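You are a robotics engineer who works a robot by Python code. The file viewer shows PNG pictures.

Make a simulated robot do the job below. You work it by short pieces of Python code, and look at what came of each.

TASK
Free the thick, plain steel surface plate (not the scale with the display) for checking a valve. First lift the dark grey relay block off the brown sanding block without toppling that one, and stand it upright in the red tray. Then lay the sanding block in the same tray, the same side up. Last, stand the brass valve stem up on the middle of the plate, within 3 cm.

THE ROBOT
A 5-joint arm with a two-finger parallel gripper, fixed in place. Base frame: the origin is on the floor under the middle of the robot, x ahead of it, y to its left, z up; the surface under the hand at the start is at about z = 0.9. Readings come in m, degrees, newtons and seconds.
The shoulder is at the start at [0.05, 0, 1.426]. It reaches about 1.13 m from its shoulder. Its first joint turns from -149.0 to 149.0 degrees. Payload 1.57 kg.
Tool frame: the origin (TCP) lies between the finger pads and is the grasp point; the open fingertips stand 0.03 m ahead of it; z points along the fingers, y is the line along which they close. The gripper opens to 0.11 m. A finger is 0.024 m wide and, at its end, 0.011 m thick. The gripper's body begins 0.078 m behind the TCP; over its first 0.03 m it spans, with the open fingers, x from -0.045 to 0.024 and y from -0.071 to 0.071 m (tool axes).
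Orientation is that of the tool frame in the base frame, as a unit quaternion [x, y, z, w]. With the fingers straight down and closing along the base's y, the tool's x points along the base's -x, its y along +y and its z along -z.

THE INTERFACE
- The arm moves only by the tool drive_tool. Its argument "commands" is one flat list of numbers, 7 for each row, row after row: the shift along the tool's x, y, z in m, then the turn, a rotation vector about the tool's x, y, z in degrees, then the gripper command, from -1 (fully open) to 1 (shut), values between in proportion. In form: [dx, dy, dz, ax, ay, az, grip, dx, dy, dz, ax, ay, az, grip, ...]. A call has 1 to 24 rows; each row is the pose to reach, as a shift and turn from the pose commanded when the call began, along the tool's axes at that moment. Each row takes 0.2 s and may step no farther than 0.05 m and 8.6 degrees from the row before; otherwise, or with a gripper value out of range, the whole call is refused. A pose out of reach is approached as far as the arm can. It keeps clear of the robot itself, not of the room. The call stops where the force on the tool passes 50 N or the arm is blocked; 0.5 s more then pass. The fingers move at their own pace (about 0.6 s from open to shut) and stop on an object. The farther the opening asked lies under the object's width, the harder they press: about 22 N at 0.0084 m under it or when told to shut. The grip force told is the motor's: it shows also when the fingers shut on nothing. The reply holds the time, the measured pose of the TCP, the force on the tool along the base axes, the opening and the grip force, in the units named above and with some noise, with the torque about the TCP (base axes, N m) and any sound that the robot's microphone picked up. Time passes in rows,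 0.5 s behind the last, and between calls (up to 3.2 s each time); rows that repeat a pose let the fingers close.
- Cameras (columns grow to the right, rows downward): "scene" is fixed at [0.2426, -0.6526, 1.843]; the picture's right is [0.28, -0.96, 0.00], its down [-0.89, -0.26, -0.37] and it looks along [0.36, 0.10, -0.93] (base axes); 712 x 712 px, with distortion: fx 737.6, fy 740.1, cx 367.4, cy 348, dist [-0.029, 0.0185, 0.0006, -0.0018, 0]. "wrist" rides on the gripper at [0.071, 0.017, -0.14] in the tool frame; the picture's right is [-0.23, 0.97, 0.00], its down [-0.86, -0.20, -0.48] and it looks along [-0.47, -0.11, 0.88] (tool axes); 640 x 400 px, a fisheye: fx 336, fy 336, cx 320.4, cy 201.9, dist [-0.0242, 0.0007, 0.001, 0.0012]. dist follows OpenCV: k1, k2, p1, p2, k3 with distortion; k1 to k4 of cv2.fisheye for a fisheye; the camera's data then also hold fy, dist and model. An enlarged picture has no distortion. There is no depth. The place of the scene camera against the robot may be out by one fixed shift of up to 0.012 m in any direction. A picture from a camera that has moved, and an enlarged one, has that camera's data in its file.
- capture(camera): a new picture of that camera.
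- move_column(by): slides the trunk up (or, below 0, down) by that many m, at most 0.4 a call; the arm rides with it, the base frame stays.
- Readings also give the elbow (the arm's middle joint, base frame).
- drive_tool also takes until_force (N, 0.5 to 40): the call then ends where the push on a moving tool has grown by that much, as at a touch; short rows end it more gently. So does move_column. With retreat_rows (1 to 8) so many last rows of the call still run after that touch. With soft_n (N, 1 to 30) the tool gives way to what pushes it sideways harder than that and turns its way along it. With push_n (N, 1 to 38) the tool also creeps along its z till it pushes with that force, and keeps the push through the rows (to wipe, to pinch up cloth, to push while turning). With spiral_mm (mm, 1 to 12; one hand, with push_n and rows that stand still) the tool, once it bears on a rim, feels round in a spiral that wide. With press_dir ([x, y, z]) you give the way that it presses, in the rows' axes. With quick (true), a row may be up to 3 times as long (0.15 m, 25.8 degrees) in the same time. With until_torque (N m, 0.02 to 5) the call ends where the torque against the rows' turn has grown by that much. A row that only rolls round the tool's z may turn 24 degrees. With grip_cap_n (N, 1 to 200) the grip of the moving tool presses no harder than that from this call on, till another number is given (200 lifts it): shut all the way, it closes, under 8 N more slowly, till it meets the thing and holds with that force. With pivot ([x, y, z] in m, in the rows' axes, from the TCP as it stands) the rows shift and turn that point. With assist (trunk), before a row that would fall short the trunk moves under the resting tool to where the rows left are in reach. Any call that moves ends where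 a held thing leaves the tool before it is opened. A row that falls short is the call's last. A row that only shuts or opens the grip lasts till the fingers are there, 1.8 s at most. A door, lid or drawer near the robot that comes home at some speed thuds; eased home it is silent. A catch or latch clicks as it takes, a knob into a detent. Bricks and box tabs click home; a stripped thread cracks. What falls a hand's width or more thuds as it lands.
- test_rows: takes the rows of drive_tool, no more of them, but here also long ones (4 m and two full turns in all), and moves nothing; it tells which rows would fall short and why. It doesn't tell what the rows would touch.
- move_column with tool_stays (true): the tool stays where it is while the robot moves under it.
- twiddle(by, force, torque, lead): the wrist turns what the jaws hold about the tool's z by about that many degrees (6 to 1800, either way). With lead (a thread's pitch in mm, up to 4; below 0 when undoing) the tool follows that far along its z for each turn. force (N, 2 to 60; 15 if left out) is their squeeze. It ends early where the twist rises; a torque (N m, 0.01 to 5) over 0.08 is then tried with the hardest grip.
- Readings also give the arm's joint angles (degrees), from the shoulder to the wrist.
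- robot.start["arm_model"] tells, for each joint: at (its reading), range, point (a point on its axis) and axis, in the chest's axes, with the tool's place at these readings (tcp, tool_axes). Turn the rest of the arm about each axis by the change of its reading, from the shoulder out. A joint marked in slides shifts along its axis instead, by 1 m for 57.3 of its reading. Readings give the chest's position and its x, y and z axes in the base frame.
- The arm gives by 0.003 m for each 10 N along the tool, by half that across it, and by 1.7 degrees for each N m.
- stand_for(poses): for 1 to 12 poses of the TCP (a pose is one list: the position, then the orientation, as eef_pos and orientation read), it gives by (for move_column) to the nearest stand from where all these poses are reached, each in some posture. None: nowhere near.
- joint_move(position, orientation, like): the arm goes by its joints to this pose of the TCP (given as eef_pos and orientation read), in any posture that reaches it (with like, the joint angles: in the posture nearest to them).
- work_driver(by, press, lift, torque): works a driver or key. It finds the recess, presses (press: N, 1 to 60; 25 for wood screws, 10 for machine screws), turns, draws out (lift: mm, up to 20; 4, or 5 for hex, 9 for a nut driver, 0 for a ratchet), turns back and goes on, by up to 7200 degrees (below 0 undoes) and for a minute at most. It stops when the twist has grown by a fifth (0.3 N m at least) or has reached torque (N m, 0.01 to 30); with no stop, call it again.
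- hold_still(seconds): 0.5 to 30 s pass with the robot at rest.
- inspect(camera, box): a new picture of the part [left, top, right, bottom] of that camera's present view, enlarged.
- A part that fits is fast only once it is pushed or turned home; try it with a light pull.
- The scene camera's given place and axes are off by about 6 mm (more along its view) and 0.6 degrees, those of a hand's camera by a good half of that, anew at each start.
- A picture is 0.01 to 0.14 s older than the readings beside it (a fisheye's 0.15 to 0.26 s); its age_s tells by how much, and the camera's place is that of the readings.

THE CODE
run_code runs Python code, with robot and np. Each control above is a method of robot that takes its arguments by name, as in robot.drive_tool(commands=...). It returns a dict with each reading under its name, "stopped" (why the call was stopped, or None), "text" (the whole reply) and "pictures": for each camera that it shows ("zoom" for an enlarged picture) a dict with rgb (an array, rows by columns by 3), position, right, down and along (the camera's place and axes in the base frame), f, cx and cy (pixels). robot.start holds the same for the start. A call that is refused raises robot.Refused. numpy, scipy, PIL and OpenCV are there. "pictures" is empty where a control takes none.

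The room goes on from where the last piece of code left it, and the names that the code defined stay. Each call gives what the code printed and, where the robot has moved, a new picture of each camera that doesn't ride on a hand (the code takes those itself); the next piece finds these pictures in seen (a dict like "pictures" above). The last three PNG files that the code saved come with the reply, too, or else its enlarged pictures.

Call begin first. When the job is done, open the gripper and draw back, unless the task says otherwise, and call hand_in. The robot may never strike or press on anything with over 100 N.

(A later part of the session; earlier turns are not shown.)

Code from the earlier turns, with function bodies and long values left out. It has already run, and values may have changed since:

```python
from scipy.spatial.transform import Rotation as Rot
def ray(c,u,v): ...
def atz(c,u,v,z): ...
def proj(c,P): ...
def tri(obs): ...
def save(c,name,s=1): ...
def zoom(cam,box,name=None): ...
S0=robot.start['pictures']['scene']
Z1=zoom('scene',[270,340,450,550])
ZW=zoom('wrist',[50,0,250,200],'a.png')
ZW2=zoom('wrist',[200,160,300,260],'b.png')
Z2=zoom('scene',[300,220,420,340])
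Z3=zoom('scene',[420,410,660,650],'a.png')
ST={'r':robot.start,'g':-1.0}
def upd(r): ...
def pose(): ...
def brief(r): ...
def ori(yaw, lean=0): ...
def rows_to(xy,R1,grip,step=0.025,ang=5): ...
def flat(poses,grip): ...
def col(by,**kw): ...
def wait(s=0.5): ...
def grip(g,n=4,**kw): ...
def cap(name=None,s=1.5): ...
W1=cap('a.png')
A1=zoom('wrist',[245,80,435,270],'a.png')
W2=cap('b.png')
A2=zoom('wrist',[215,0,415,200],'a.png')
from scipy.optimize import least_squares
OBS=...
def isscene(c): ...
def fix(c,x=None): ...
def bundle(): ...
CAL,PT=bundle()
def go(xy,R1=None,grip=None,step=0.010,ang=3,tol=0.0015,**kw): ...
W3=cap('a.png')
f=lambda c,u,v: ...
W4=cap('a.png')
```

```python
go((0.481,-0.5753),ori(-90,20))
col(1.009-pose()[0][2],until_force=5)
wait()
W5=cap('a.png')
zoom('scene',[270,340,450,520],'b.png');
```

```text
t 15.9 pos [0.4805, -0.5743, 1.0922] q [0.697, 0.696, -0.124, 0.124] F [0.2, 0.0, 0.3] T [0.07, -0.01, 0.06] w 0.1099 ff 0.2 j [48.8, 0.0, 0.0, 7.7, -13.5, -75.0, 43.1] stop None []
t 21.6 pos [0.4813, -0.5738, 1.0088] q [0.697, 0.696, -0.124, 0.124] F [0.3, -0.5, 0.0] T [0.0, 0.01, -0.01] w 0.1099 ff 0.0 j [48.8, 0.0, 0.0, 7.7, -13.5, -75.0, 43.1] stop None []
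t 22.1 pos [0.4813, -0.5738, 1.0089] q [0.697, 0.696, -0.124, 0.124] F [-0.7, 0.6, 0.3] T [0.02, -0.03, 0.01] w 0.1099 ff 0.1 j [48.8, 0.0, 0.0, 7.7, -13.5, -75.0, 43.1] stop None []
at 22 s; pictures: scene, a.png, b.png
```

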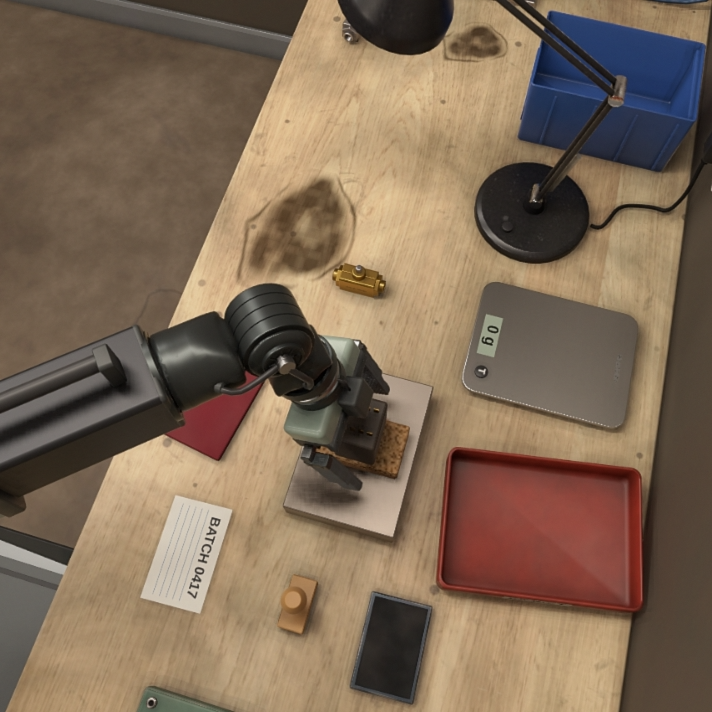

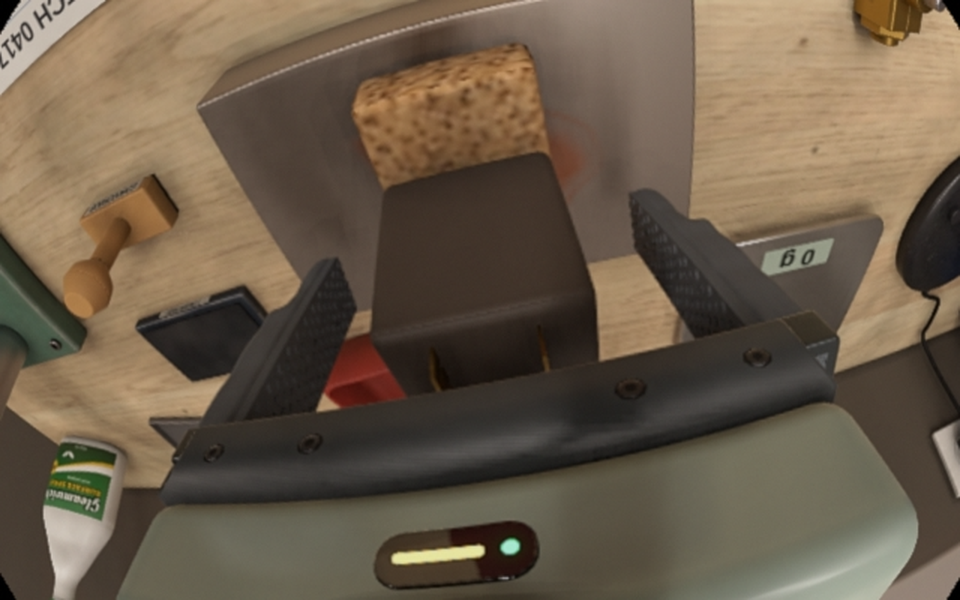

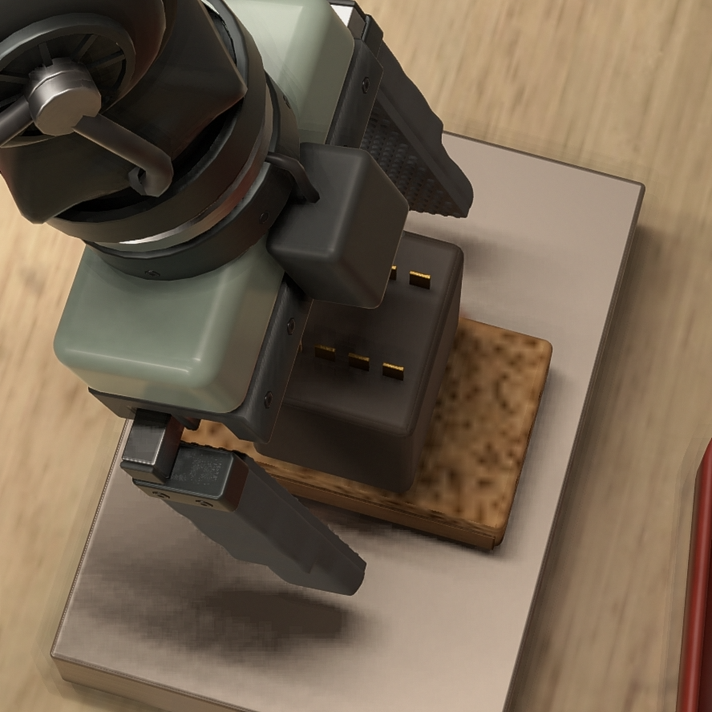

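```python
def gw(w): return 1-2*w/0.11
def ramp(gs,**kw):
    c=[]
    for g in gs: c+=[0,0,0,0,0,0,float(g)]
    ST['g']=float(gs[-1])
    r=upd(robot.drive_tool(commands=c,**kw)); brief(r); return r
ramp([gw(0.07)]*2)
ramp([gw(0.064),gw(0.060),gw(0.056),gw(0.052),gw(0.046),1,1])
wait(1)
W6=cap('a.png')
```

```text
t 23.1 pos [0.4813, -0.5738, 1.0088] q [0.697, 0.696, -0.124, 0.124] F [0.1, -1.0, -0.5] T [-0.01, 0.01, -0.01] w 0.0702 ff 0.1 j [48.8, 0.0, 0.0, 7.7, -13.5, -75.0, 43.1] stop None []
t 25.3 pos [0.4812, -0.5738, 1.0089] q [0.697, 0.696, -0.124, 0.124] F [-0.4, -0.3, 0.5] T [0.0, 0.04, 0.01] w 0.0597 ff 21.8 j [48.8, 0.0, 0.0, 7.7, -13.5, -75.0, 43.1] stop None []
t 26.3 pos [0.4813, -0.5738, 1.0089] q [0.697, 0.696, -0.124, 0.124] F [0.8, 0.0, -0.6] T [0.02, 0.0, -0.01] w 0.0597 ff 21.1 j [48.8, 0.0, 0.0, 7.7, -13.5, -75.0, 43.1] stop None []
at 26 s; pictures: scene, a.png
```

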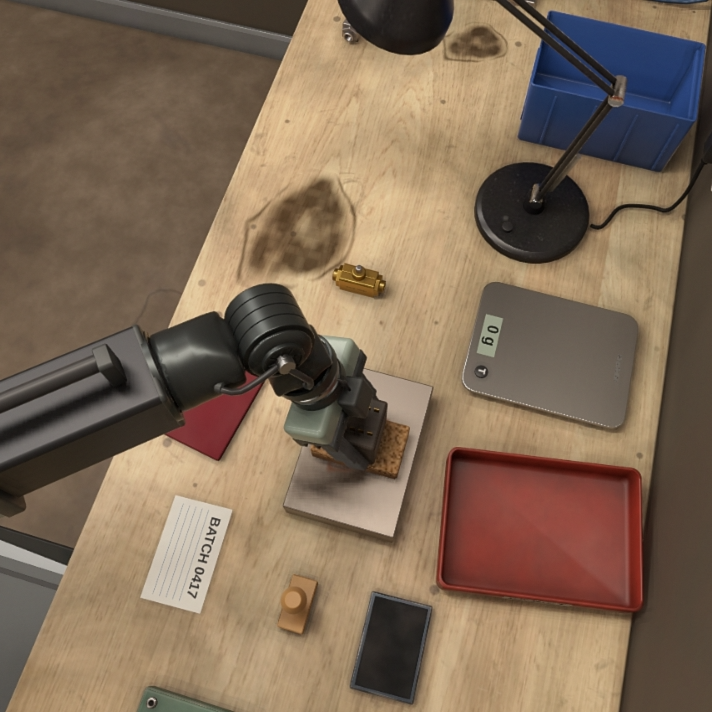

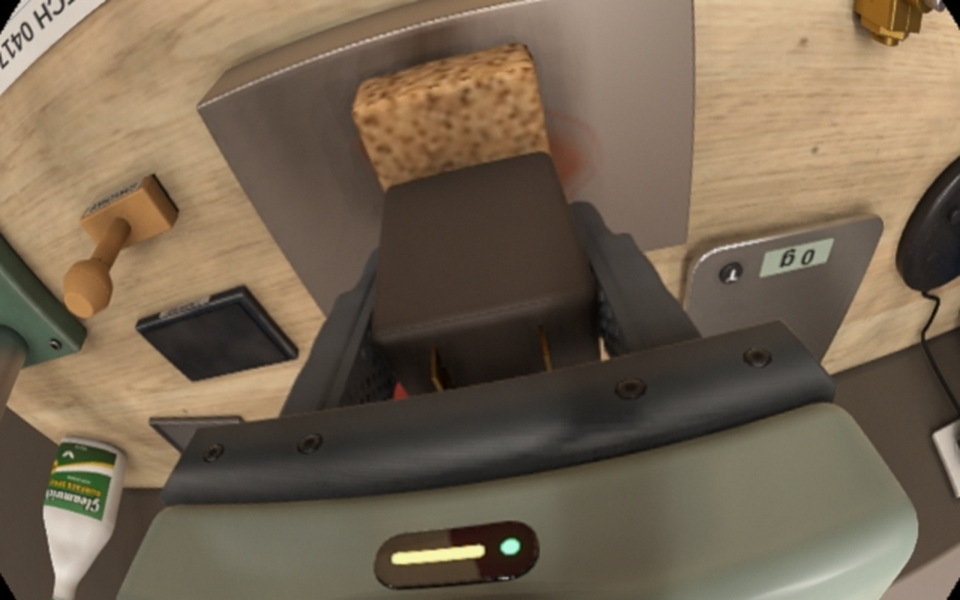

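```python
col(0.015,until_force=15)
wait(1)
col(0.035)
wait(1.5)
W7=cap('a.png')
zoom('scene',[270,340,450,520],'b.png');
```

```text
t 27.8 pos [0.4809, -0.5736, 1.0245] q [0.697, 0.696, -0.124, 0.124] F [-0.1, 0.0, -1.4] T [0.01, 0.0, -0.01] w 0.0597 ff 22.0 j [48.8, 0.0, 0.0, 7.7, -13.6, -75.0, 43.1] stop None []
t 28.8 pos [0.4808, -0.5736, 1.0245] q [0.697, 0.696, -0.124, 0.124] F [0.7, -0.2, -1.6] T [0.0, 0.0, -0.03] w 0.0597 ff 22.0 j [48.8, 0.0, 0.0, 7.7, -13.6, -75.0, 43.1] stop None []
t 29.7 pos [0.4814, -0.5735, 1.0602] q [0.697, 0.696, -0.124, 0.124] F [0.2, -0.2, -1.9] T [0.05, 0.02, -0.03] w 0.0597 ff 21.6 j [48.8, 0.0, 0.0, 7.7, -13.5, -75.0, 43.1] stop None []
t 31.2 pos [0.481, -0.5737, 1.0592] q [0.697, 0.696, -0.124, 0.124] F [0.1, 0.5, 0.0] T [0.0, 0.01, -0.04] w 0.0597 ff 21.7 j [48.8, 0.0, 0.0, 7.7, -13.5, -75.0, 43.1] stop None []
at 31 s; pictures: scene, a.png, b.png
```

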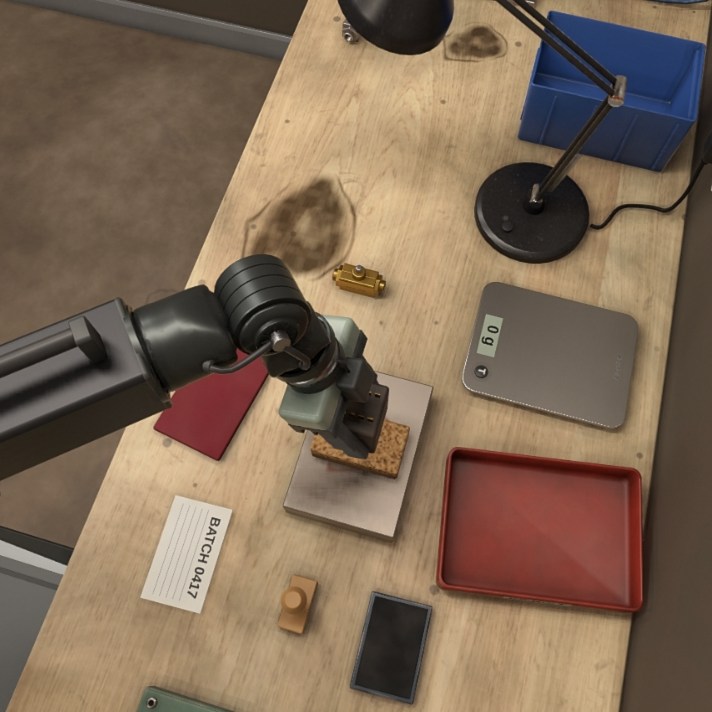

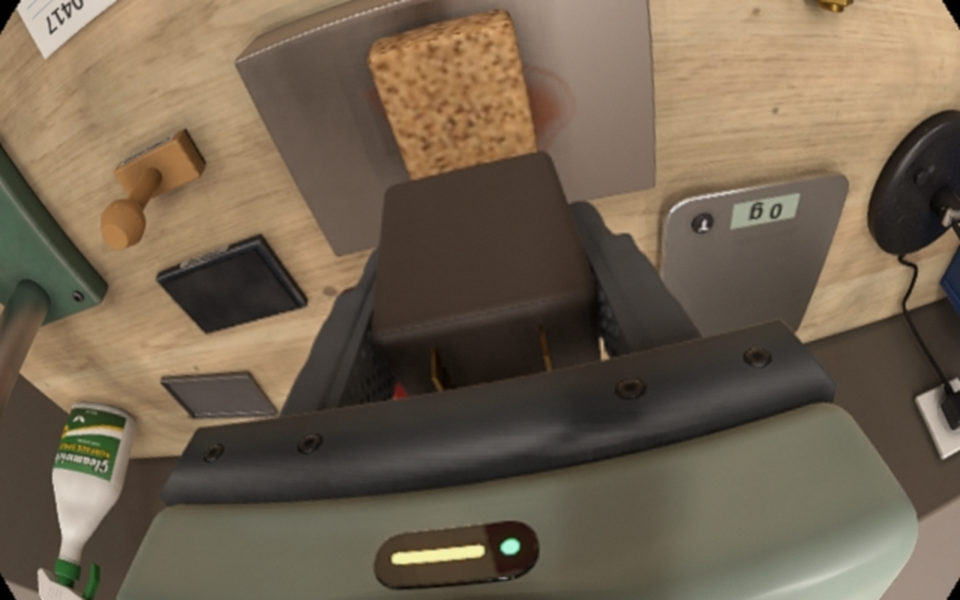

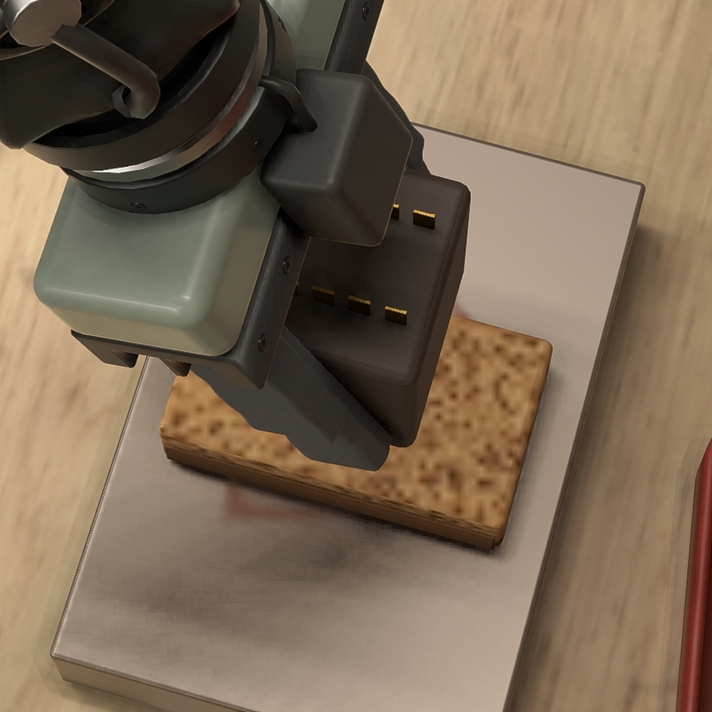

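```python
print('table edge',atz(fix(S0),668,300,0.9),atz(fix(S0),622,690,0.9))
print(robot.test_rows(commands=flat(rows_to((0.4515,-0.876),ori(-81.3,20),1),1))['text'])
go((0.4515,-0.876),ori(-81.3,20))
wait(1)
W8=cap('a.png')
zoom('scene',[420,400,670,650],'b.png');
```

```text
table edge [ 0.8097 -0.9358  0.9   ] [ 0.2906 -0.9434  0.9   ]
every row is in reach
t 40.1 pos [0.4519, -0.8753, 1.0595] q [0.642, 0.748, -0.114, 0.128] F [0.4, -0.1, -2.0] T [0.0, -0.03, -0.01] w 0.0597 ff 21.5 j [63.8, 0.0, 0.0, 21.0, -6.5, -71.4, 18.6] stop None []
t 41.1 pos [0.4518, -0.8752, 1.0595] q [0.642, 0.748, -0.114, 0.128] F [0.5, -0.1, -1.3] T [0.02, 0.03, 0.04] w 0.0597 ff 21.5 j [63.8, 0.0, 0.0, 21.0, -6.6, -71.4, 18.6] stop None []
at 41 s; pictures: scene, a.png, b.png
```

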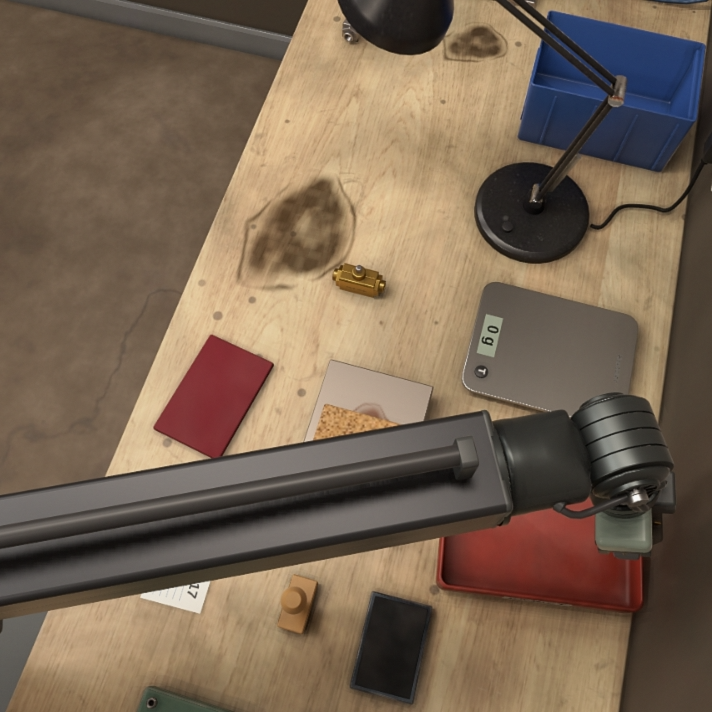

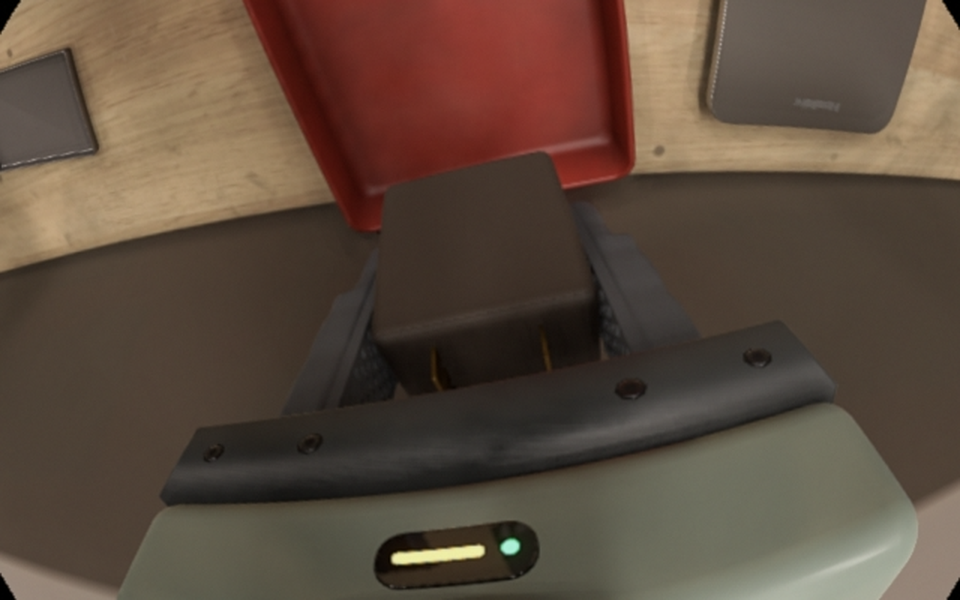

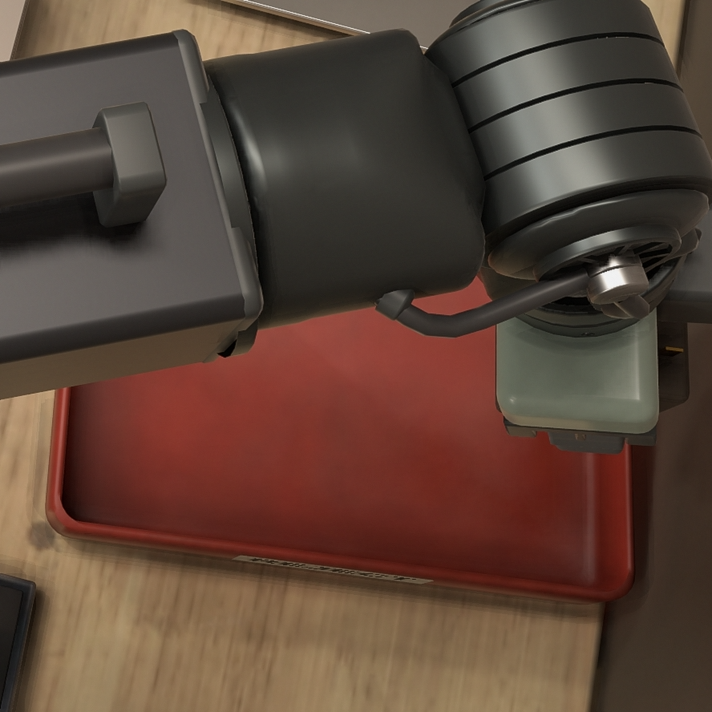

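```python
C=np.array([0.442,-0.814]);U=np.array([0.151,-0.988]);V=np.array([0.988,0.151])
def uv(p): return np.array([(p[:2]-C)@U,(p[:2]-C)@V])
for px,z in [((634,171),0.935),((355,229),0.935),((610,143),0.904),((366,193),0.904)]:
    p=atz(*f(W8,*px),z);print(p,uv(p))
print('tcp',uv(pose()[0]))
col(-0.06)
wait()
W9=cap('a.png')
```

```text
[ 0.5458 -0.9181  0.935 ] [0.1185 0.0869]
[ 0.3805 -0.9421  0.935 ] [ 0.1173 -0.0801]
[ 0.5398 -0.917   0.904 ] [0.1165 0.081 ]
[ 0.3847 -0.9382  0.904 ] [ 0.114  -0.0753]
tcp [0.0619 0.0004]
t 42.4 pos [0.4527, -0.8756, 0.999] q [0.642, 0.747, -0.115, 0.128] F [0.5, 0.3, -1.2] T [0.03, 0.02, -0.04] w 0.0597 ff 21.8 j [63.8, 0.0, 0.0, 21.0, -6.6, -71.3, 18.6] stop None []
t 42.9 pos [0.4528, -0.8756, 0.9989] q [0.642, 0.747, -0.115, 0.128] F [-0.5, 1.3, -1.0] T [0.01, -0.02, -0.01] w 0.0597 ff 21.4 j [63.8, 0.0, 0.0, 21.0, -6.6, -71.3, 18.6] stop None []
at 43 s; pictures: scene, a.png
```

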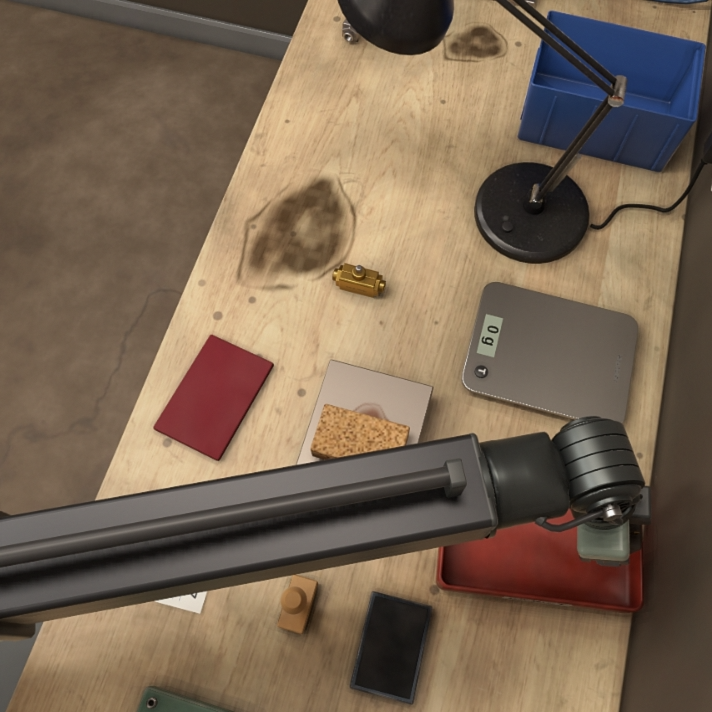

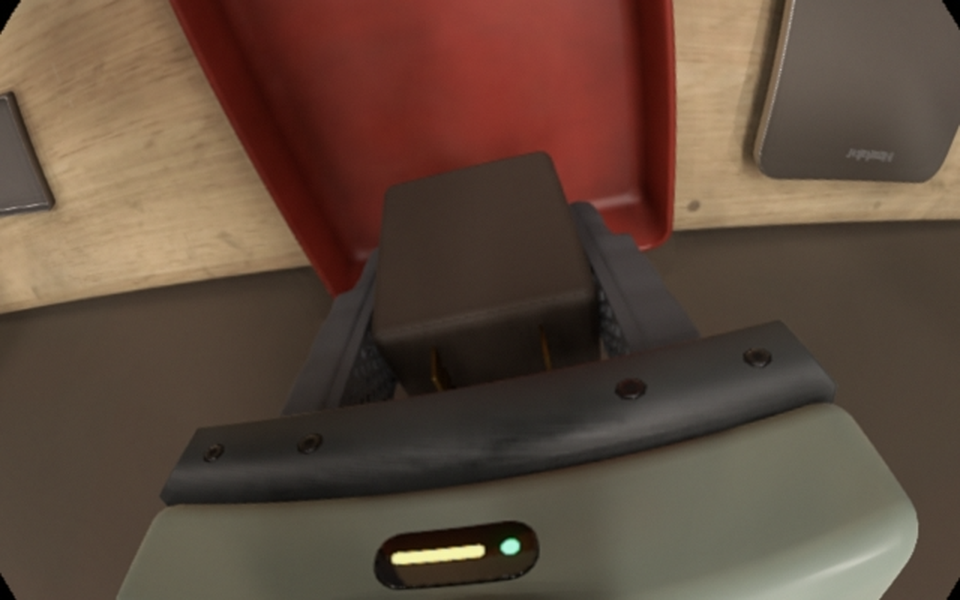

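```python
col(-0.038,until_force=4)
r=col(-0.020,until_force=3);print(r['text'])
wait(1)
W9=cap('a.png')
```

```text
t 46.0 pos [0.451, -0.8756, 0.9607] q [0.642, 0.747, -0.115, 0.128] F [0.3, -0.3, -1.4] T [-0.02, 0.02, 0.0] w 0.0597 ff 21.8 j [63.8, 0.0, 0.0, 21.0, -6.6, -71.3, 18.6] stop None []
t 48.0 pos [0.4529, -0.8751, 0.9451] q [0.643, 0.747, -0.114, 0.126] F [0.6, 0.5, -1.5] T [0.0, 0.02, -0.03] w 0.0597 ff 21.4 j [63.8, 0.0, 0.0, 21.0, -6.6, -71.4, 18.6] stop the force on the tool changed by as much as was asked; the commanded pose is now the measured one []
t: 48.0
eef_pos: [0.4529, -0.8751, 0.9451]
orientation: [0.643, 0.747, -0.114, 0.126]
force: [0.6, 0.5, -1.5]
wrist_torque: [0.0, 0.02, -0.03]
width: 0.0597
finger_force: 21.4
joint angles: [63.8, 0.0, 0.0, 21.0, -6.6, -71.4, 18.6]
elbow: [0.3985, -0.7054, 1.1698]
trunk travel left (down, up): [-0.662, 0.308]
chest position: [0.0001, 0.0005, 1.1673]
chest axes: [[1.0, 0.0, 0.0001], [0.0, 1.0, 0.0], [-0.0001, 0.0, 1.0]]
stopped: the force on the tool changed by as much as was asked; the commanded pose is now the measured one
t 49.0 pos [0.453, -0.8752, 0.945] q [0.643, 0.747, -0.114, 0.127] F [0.0, 0.0, -1.5] T [0.0, 0.0, -0.02] w 0.0597 ff 21.6 j [63.8, 0.0, 0.0, 21.0, -6.6, -71.3, 18.6] stop None []
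at 49 s; pictures: scene, a.png
```

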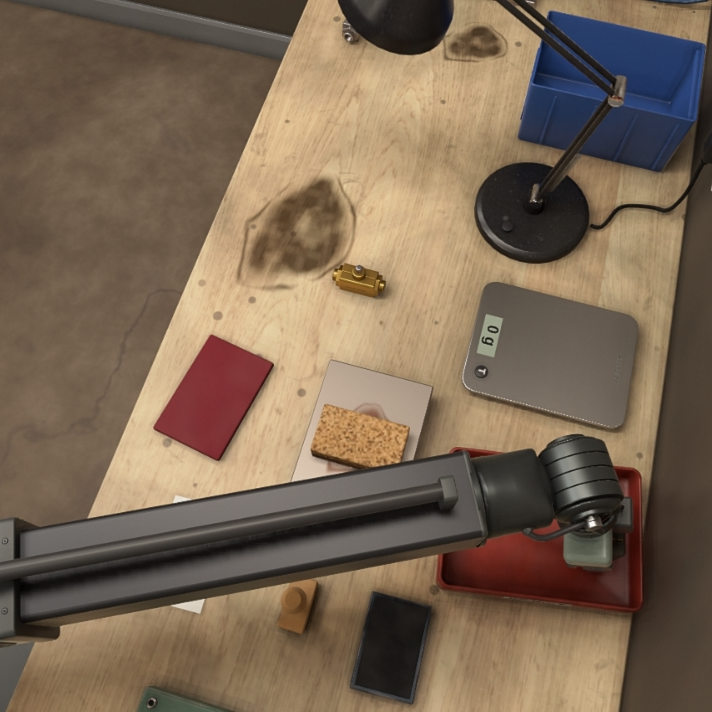

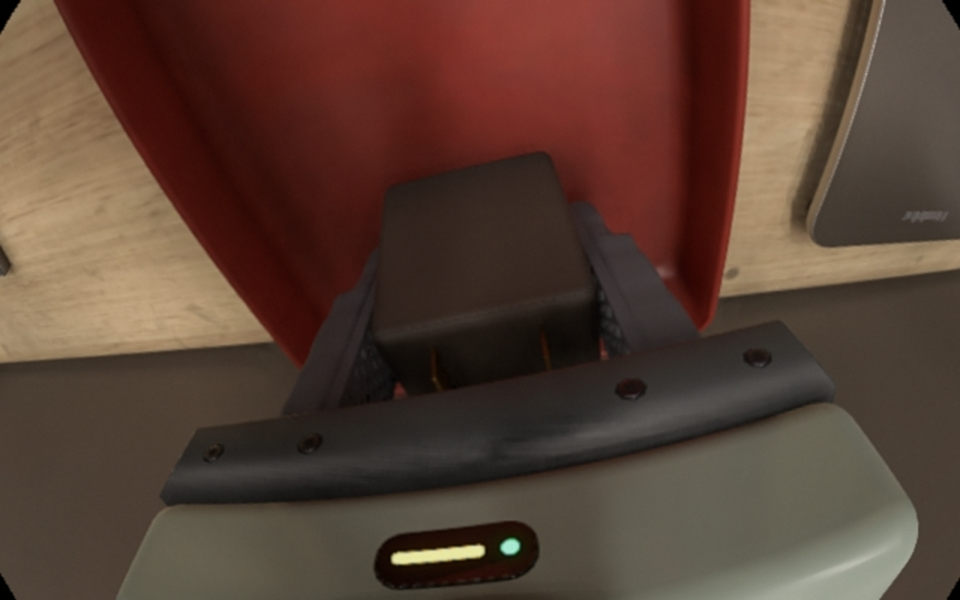

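```python
for i in range(4):
    col(-0.001)
    r=wait(1)
    if r['force'][2]>-0.2: break
```

```text
t 49.5 pos [0.452, -0.8758, 0.9433] q [0.642, 0.747, -0.114, 0.13] F [-0.7, -0.1, 2.1] T [-0.11, -0.12, -0.01] w 0.0597 ff 22.2 j [63.8, 0.0, 0.0, 21.0, -6.5, -71.1, 18.7] stop None []
t 50.5 pos [0.452, -0.8757, 0.9433] q [0.643, 0.746, -0.115, 0.131] F [-0.5, -0.7, 2.1] T [-0.09, -0.09, 0.01] w 0.0597 ff 22.0 j [63.8, 0.0, 0.0, 21.0, -6.5, -71.1, 18.7] stop None []
at 51 s; pictures: scene
```

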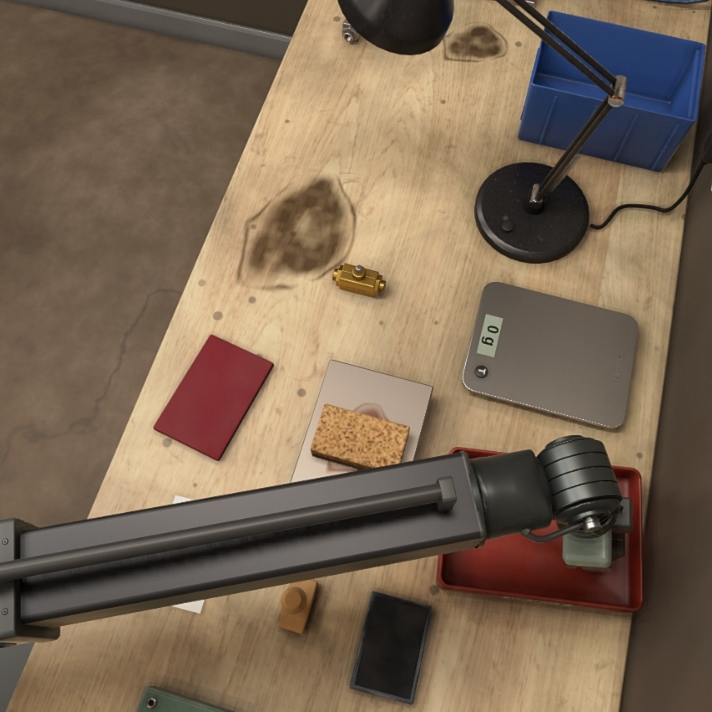

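```python
ramp([gw(0.05),gw(0.056),gw(0.061),gw(0.066),gw(0.075),gw(0.088),gw(0.088),gw(0.088)])
wait(0.5)
cap('a.png')
col(0.07,until_force=5)
col(0.06)
wait()
W10=cap('b.png')
```

```text
t 53.1 pos [0.4523, -0.8757, 0.9428] q [0.642, 0.747, -0.115, 0.126] F [0.0, 0.7, -0.4] T [0.03, 0.01, 0.0] w 0.0878 ff 0.1 j [63.7, 0.0, 0.0, 21.1, -6.8, -71.5, 18.7] stop None []
t 53.6 pos [0.4523, -0.8757, 0.9428] q [0.642, 0.747, -0.115, 0.126] F [1.7, 0.7, 0.4] T [-0.02, -0.02, -0.01] w 0.0878 ff 0.0 j [63.7, 0.0, 0.0, 21.1, -6.8, -71.5, 18.7] stop None []
t 58.5 pos [0.4527, -0.8754, 1.0128] q [0.642, 0.747, -0.115, 0.126] F [-0.3, -1.4, 0.3] T [0.0, 0.03, -0.04] w 0.0878 ff 0.1 j [63.7, 0.0, 0.0, 21.1, -6.8, -71.5, 18.7] stop None []
t 59.8 pos [0.4522, -0.8748, 1.0717] q [0.642, 0.747, -0.115, 0.126] F [0.3, 0.0, -0.1] T [0.02, 0.01, 0.0] w 0.0878 ff 0.1 j [63.7, 0.0, 0.0, 21.0, -6.8, -71.4, 18.7] stop None []
t 60.3 pos [0.4523, -0.8748, 1.0717] q [0.642, 0.748, -0.115, 0.127] F [0.4, 0.3, 0.1] T [0.02, -0.01, -0.03] w 0.0878 ff 0.1 j [63.7, 0.0, 0.0, 21.0, -6.8, -71.4, 18.7] stop None []
at 60 s; pictures: scene, a.png, b.png
```

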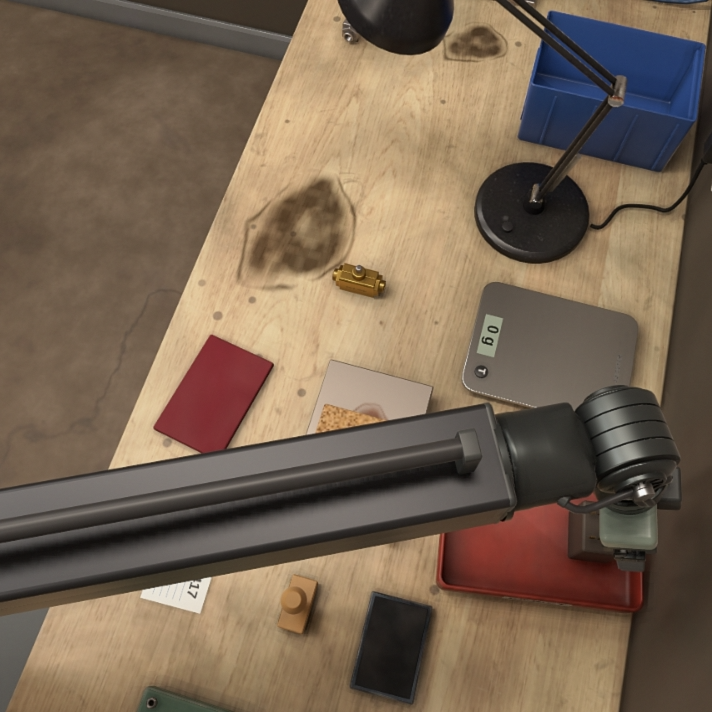

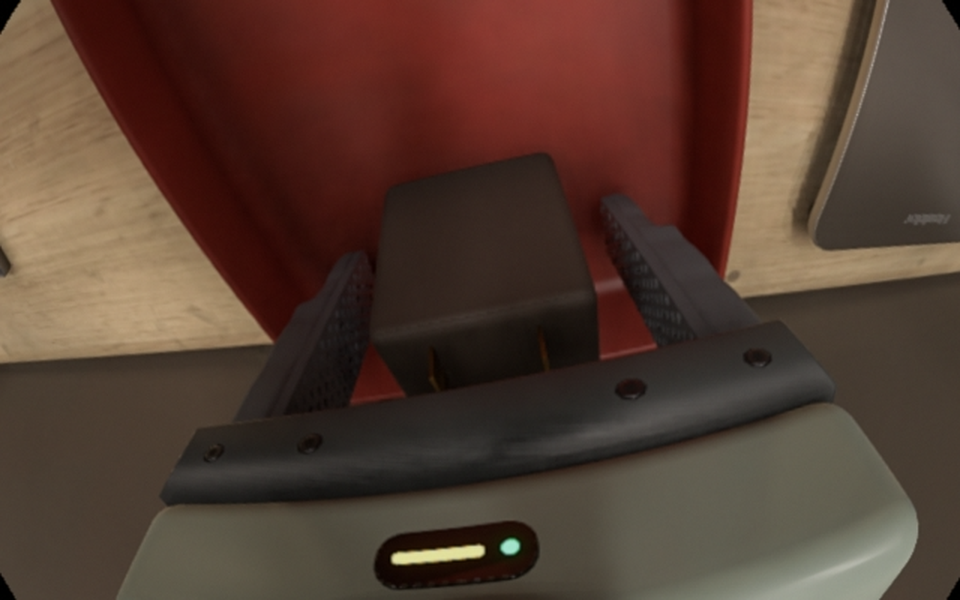

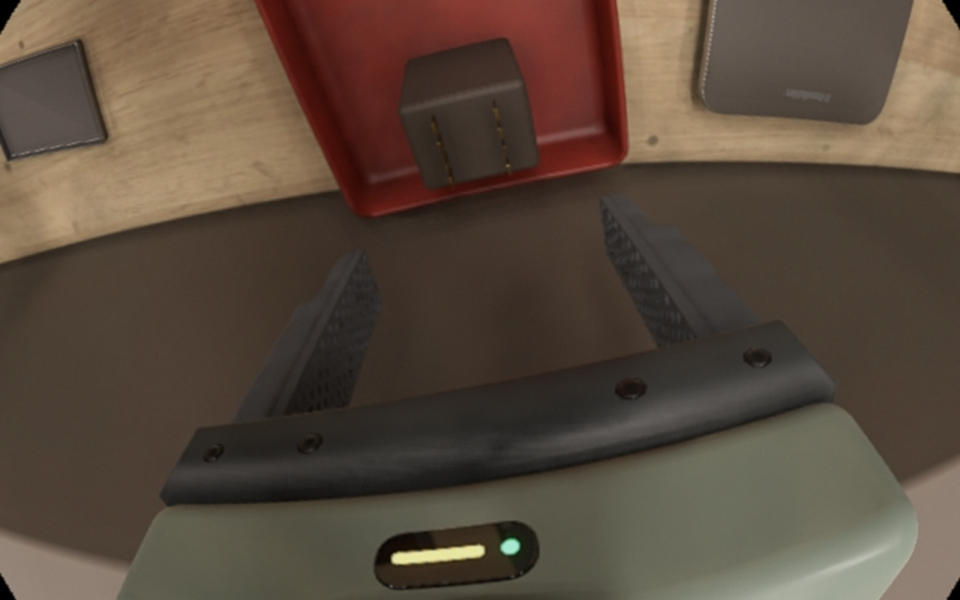

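```python
go((0.4805,-0.575),ori(-90,0),grip=-1)
wait()
W11=cap('a.png')
A3=zoom('wrist',[220,20,420,220],'b.png')
for k in ['s++','s+-','s--','s-+']:
    print(k,proj(fix(A3),np.array([*PT[k][:2],0.967])))
```

```text
t 68.9 pos [0.4808, -0.5746, 1.059] q [0.709, 0.706, 0.0, 0.002] F [0.5, 0.2, -0.2] T [-0.02, 0.02, -0.01] w 0.1096 ff 0.1 j [53.2, 0.0, 0.0, 11.3, 0.1, -89.8, 37.0] stop None []
t 69.4 pos [0.4808, -0.575, 1.0589] q [0.709, 0.706, 0.0, 0.002] F [0.5, -0.5, -0.5] T [0.02, -0.01, 0.01] w 0.1096 ff 0.0 j [53.2, 0.0, 0.0, 11.4, 0.1, -89.8, 37.0] stop None []
s++ [[392.7462 140.3507]]
s+- [[464.5205 559.4033]]
s-- [[255.9056 603.1038]]
s-+ [[136.6386 204.4026]]
at 69 s; pictures: scene, a.png, b.png
```

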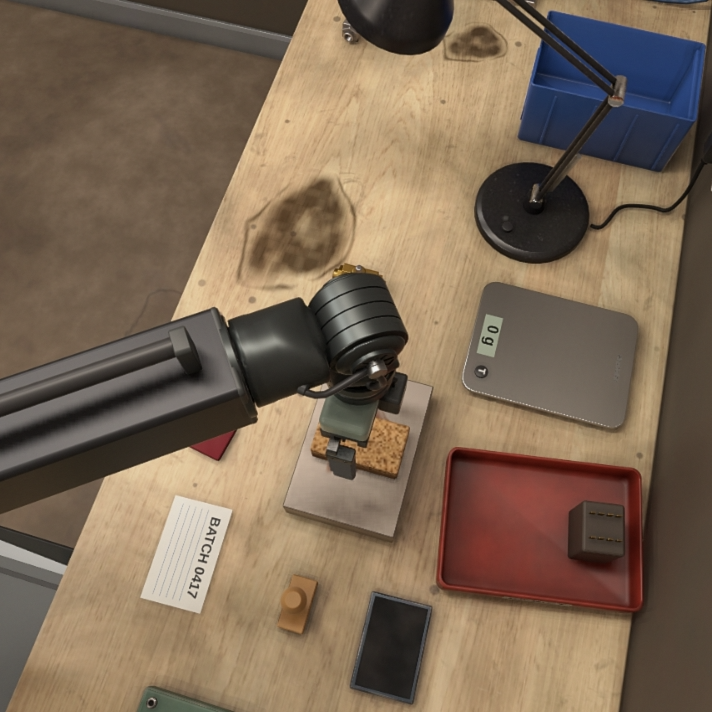

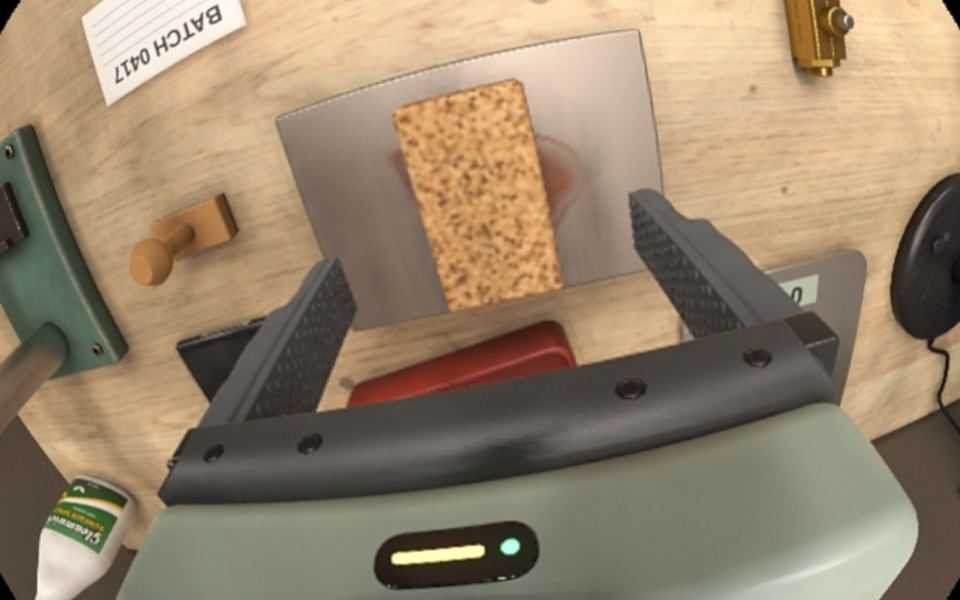

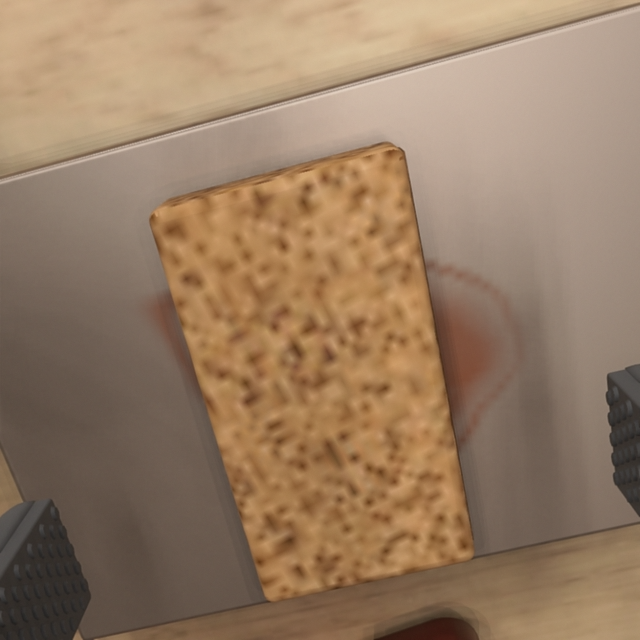

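```python
for k,px in zip(['s++','s+-','s--','s-+'],[(404,150),(473,556),(266,602),(149,217)]): OBS[k].append((A3,*px))
for k,px in zip(['p1','p4','p3'],[(638,30),(276,120),(357,331)]): OBS[k].append((W11,px[0]/1.5,px[1]/1.5))
CAL,PT=bundle()
for k in ['p1','p2','p3','p4','s++','s+-','s--','s-+','spot']: print(k,PT[k])
cs=np.mean([atz(fix(A3),*px,0.967) for px in [(404,150),(473,556),(266,602),(149,217)]],0);print(cs)
go(cs[:2],ori(-90,0),tol=0.001)
col(-0.04)
col(0.976-pose()[0][2],until_force=3)
wait()
cap('a.png');
```

```text
cal [-0.0086  0.0024  0.009   0.0173  0.0092  0.0042 -0.0032  0.0002 -0.002
 -0.0021  0.0018  0.0017] rms 0.7110126985731414
p1 [ 0.5789 -0.5064  0.9398]
p2 [ 0.5791 -0.6442  0.9378]
p3 [ 0.3816 -0.6437  0.9394]
p4 [ 0.3816 -0.5066  0.9401]
s++ [ 0.5107 -0.5207  0.9658]
s+- [ 0.5108 -0.6292  0.9663]
s-- [ 0.4495 -0.6296  0.9657]
s-+ [ 0.45   -0.5202  0.9634]
spot [ 0.537  -0.4764  0.9009]
[ 0.4812 -0.5756  0.967 ]
t 69.9 pos [0.4807, -0.575, 1.0589] q [0.709, 0.706, 0.0, 0.002] F [-0.2, -0.9, -0.4] T [0.0, -0.02, -0.02] w 0.1096 ff 0.1 j [53.2, 0.0, 0.0, 11.4, 0.1, -89.8, 37.0] stop None []
t 71.0 pos [0.4812, -0.5752, 1.0182] q [0.709, 0.706, 0.0, 0.002] F [0.3, -0.3, -0.4] T [0.0, 0.02, -0.01] w 0.1096 ff 0.0 j [53.2, 0.0, 0.0, 11.4, 0.1, -89.8, 37.0] stop None []
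t 74.1 pos [0.4811, -0.576, 0.9753] q [0.709, 0.706, 0.0, 0.002] F [0.7, 0.4, -0.2] T [0.01, 0.01, 0.0] w 0.1096 ff 0.1 j [53.2, 0.0, 0.0, 11.4, 0.1, -89.8, 37.0] stop None []
t 74.6 pos [0.481, -0.576, 0.9754] q [0.709, 0.706, 0.0, 0.002] F [-0.1, -0.2, -0.4] T [-0.01, 0.0, 0.01] w 0.1096 ff 0.0 j [53.2, 0.0, 0.0, 11.4, 0.1, -89.8, 37.0] stop None []
at 75 s; pictures: scene, a.png
```

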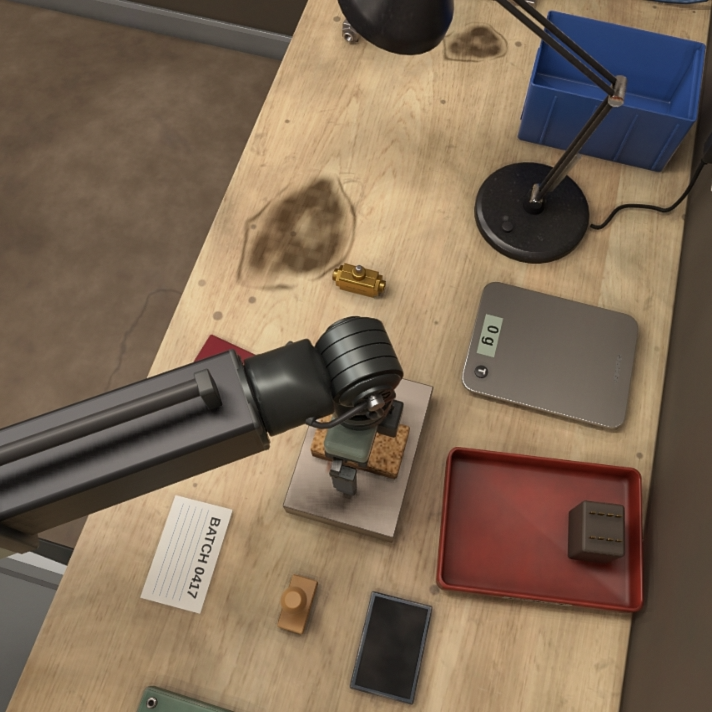

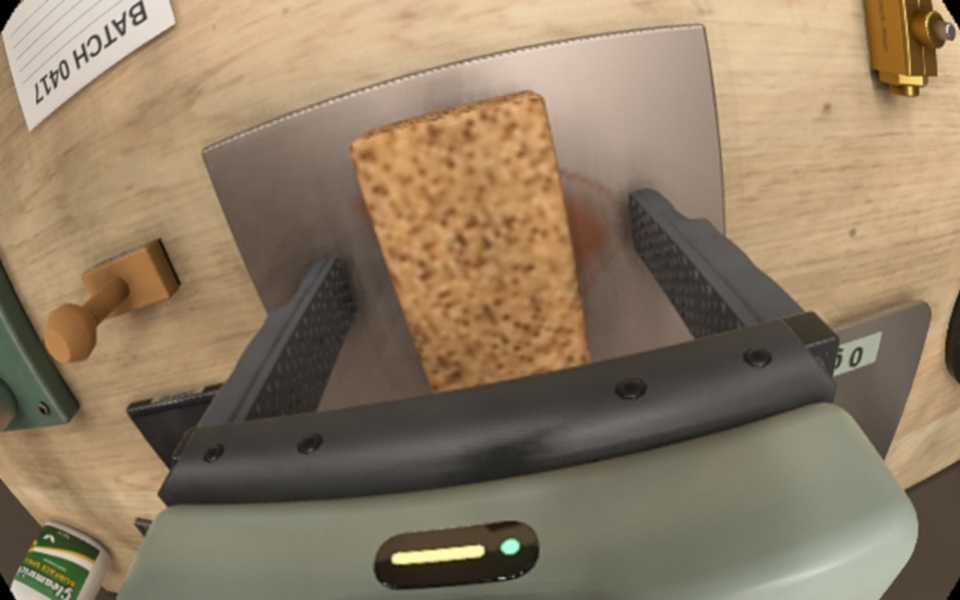

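```python
ramp([gw(0.072)]*2)
ramp([gw(0.066),gw(0.062),gw(0.058),gw(0.054),gw(0.048),1,1])
wait(0.5)
cap('a.png')
col(0.015,until_force=12)
col(0.05)
wait(1)
cap('b.png');
```

```text
t 75.8 pos [0.4814, -0.5763, 0.9754] q [0.708, 0.706, 0.0, -0.002] F [-0.1, 0.5, 0.1] T [-0.02, 0.01, -0.02] w 0.0719 ff 0.0 j [53.1, 0.0, 0.0, 11.5, -0.1, -90.3, 37.1] stop None []
t 77.8 pos [0.4814, -0.5763, 0.9754] q [0.708, 0.706, 0.0, -0.002] F [0.4, -0.4, 0.4] T [-0.02, 0.02, -0.02] w 0.061 ff 21.5 j [53.1, 0.0, 0.0, 11.5, -0.1, -90.3, 37.1] stop None []
t 78.3 pos [0.4814, -0.5763, 0.9754] q [0.708, 0.706, 0.0, -0.002] F [-1.2, -0.6, -0.1] T [0.0, 0.04, 0.02] w 0.061 ff 21.8 j [53.1, 0.0, 0.0, 11.5, -0.1, -90.3, 37.1] stop None []
t 79.8 pos [0.4817, -0.5753, 0.9917] q [0.708, 0.706, 0.0, -0.002] F [-0.2, 0.2, -0.5] T [0.01, 0.02, 0.02] w 0.061 ff 22.0 j [53.1, 0.0, 0.0, 11.5, -0.1, -90.3, 37.1] stop None []
t 81.0 pos [0.4814, -0.5771, 1.0396] q [0.708, 0.706, 0.0, -0.002] F [0.0, 1.6, -0.2] T [-0.01, 0.02, -0.05] w 0.061 ff 22.1 j [53.1, 0.0, 0.0, 11.5, -0.1, -90.3, 37.1] stop None []
t 82.0 pos [0.4814, -0.5771, 1.0395] q [0.708, 0.706, 0.0, -0.002] F [0.4, 0.1, 1.0] T [0.0, 0.03, -0.02] w 0.061 ff 22.1 j [53.1, 0.0, 0.0, 11.5, -0.1, -90.3, 37.1] stop None []
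at 82 s; pictures: scene, a.png, b.png
```

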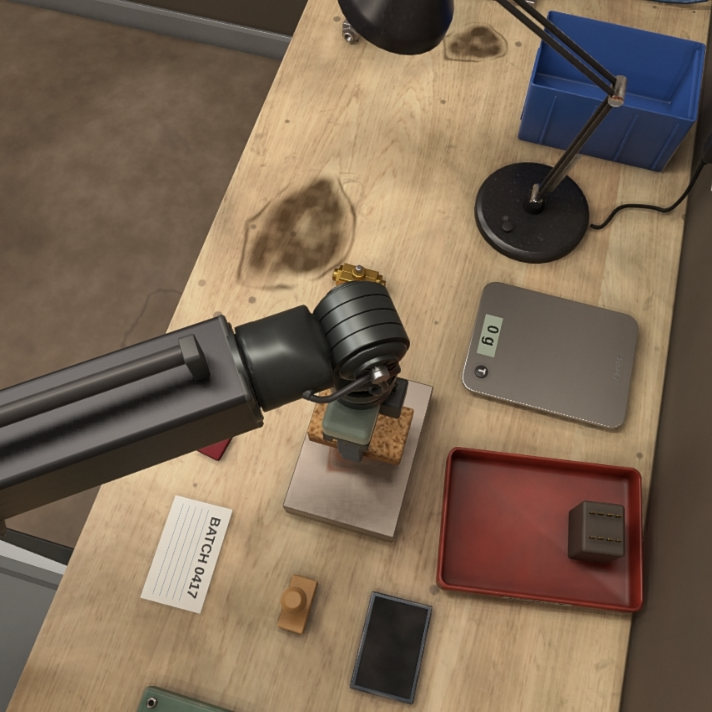

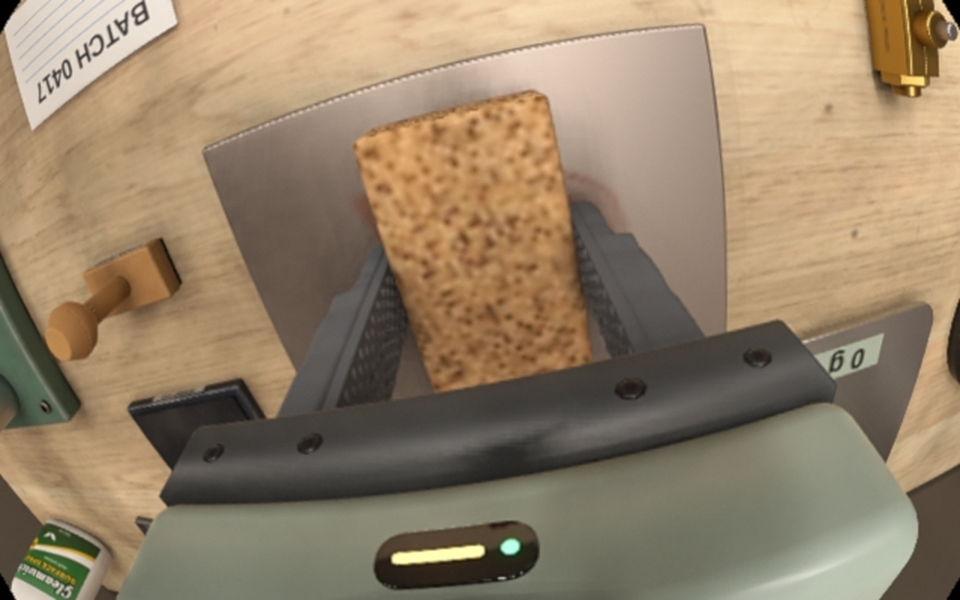

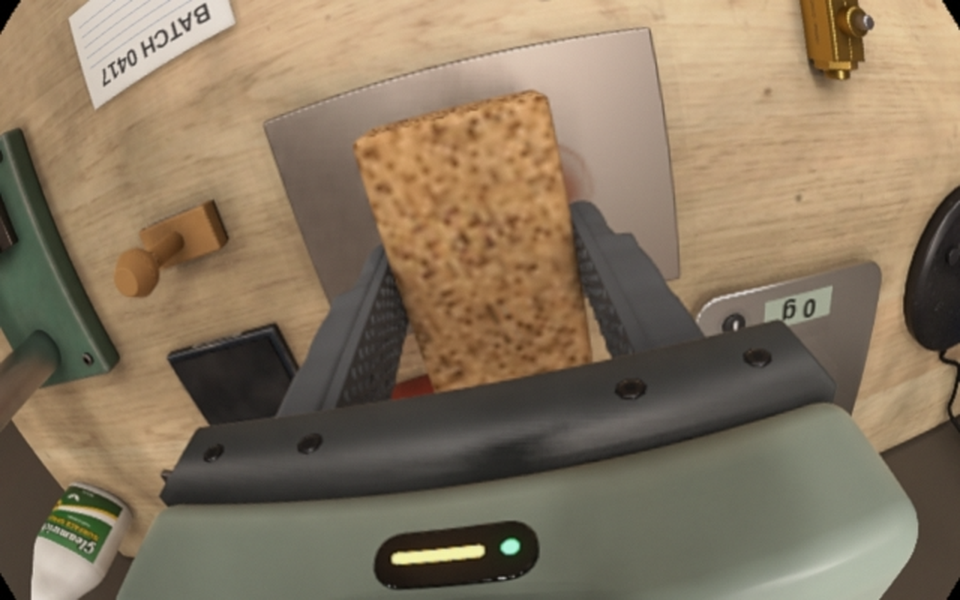

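```python
tg=C-0.038*U+0.002*V;print(tg)
go(tg,ori(-81.3,0),tol=0.001)
col(-0.04)
wait(0.7)
W12=cap('a.png')
zoom('scene',[420,400,670,650],'b.png');
```

```text
[ 0.4382 -0.7762]
t 91.5 pos [0.4386, -0.7769, 1.0401] q [0.651, 0.759, 0.003, 0.0] F [-0.6, -0.1, -0.9] T [0.0, -0.03, -0.03] w 0.061 ff 21.2 j [63.5, 0.0, 0.0, 20.0, 0.2, -90.1, 17.8] stop None []
t 92.6 pos [0.4378, -0.7778, 1.0016] q [0.651, 0.759, 0.002, 0.0] F [0.1, -0.7, -0.1] T [-0.02, -0.02, 0.0] w 0.061 ff 21.6 j [63.5, 0.0, 0.0, 20.0, 0.1, -90.1, 17.8] stop None []
t 93.3 pos [0.4378, -0.7778, 1.0016] q [0.651, 0.759, 0.002, 0.0] F [-0.2, -0.2, -1.1] T [-0.02, -0.03, 0.0] w 0.061 ff 21.4 j [63.5, 0.0, 0.0, 20.0, 0.1, -90.1, 17.8] stop None []
at 93 s; pictures: scene, a.png, b.png
```

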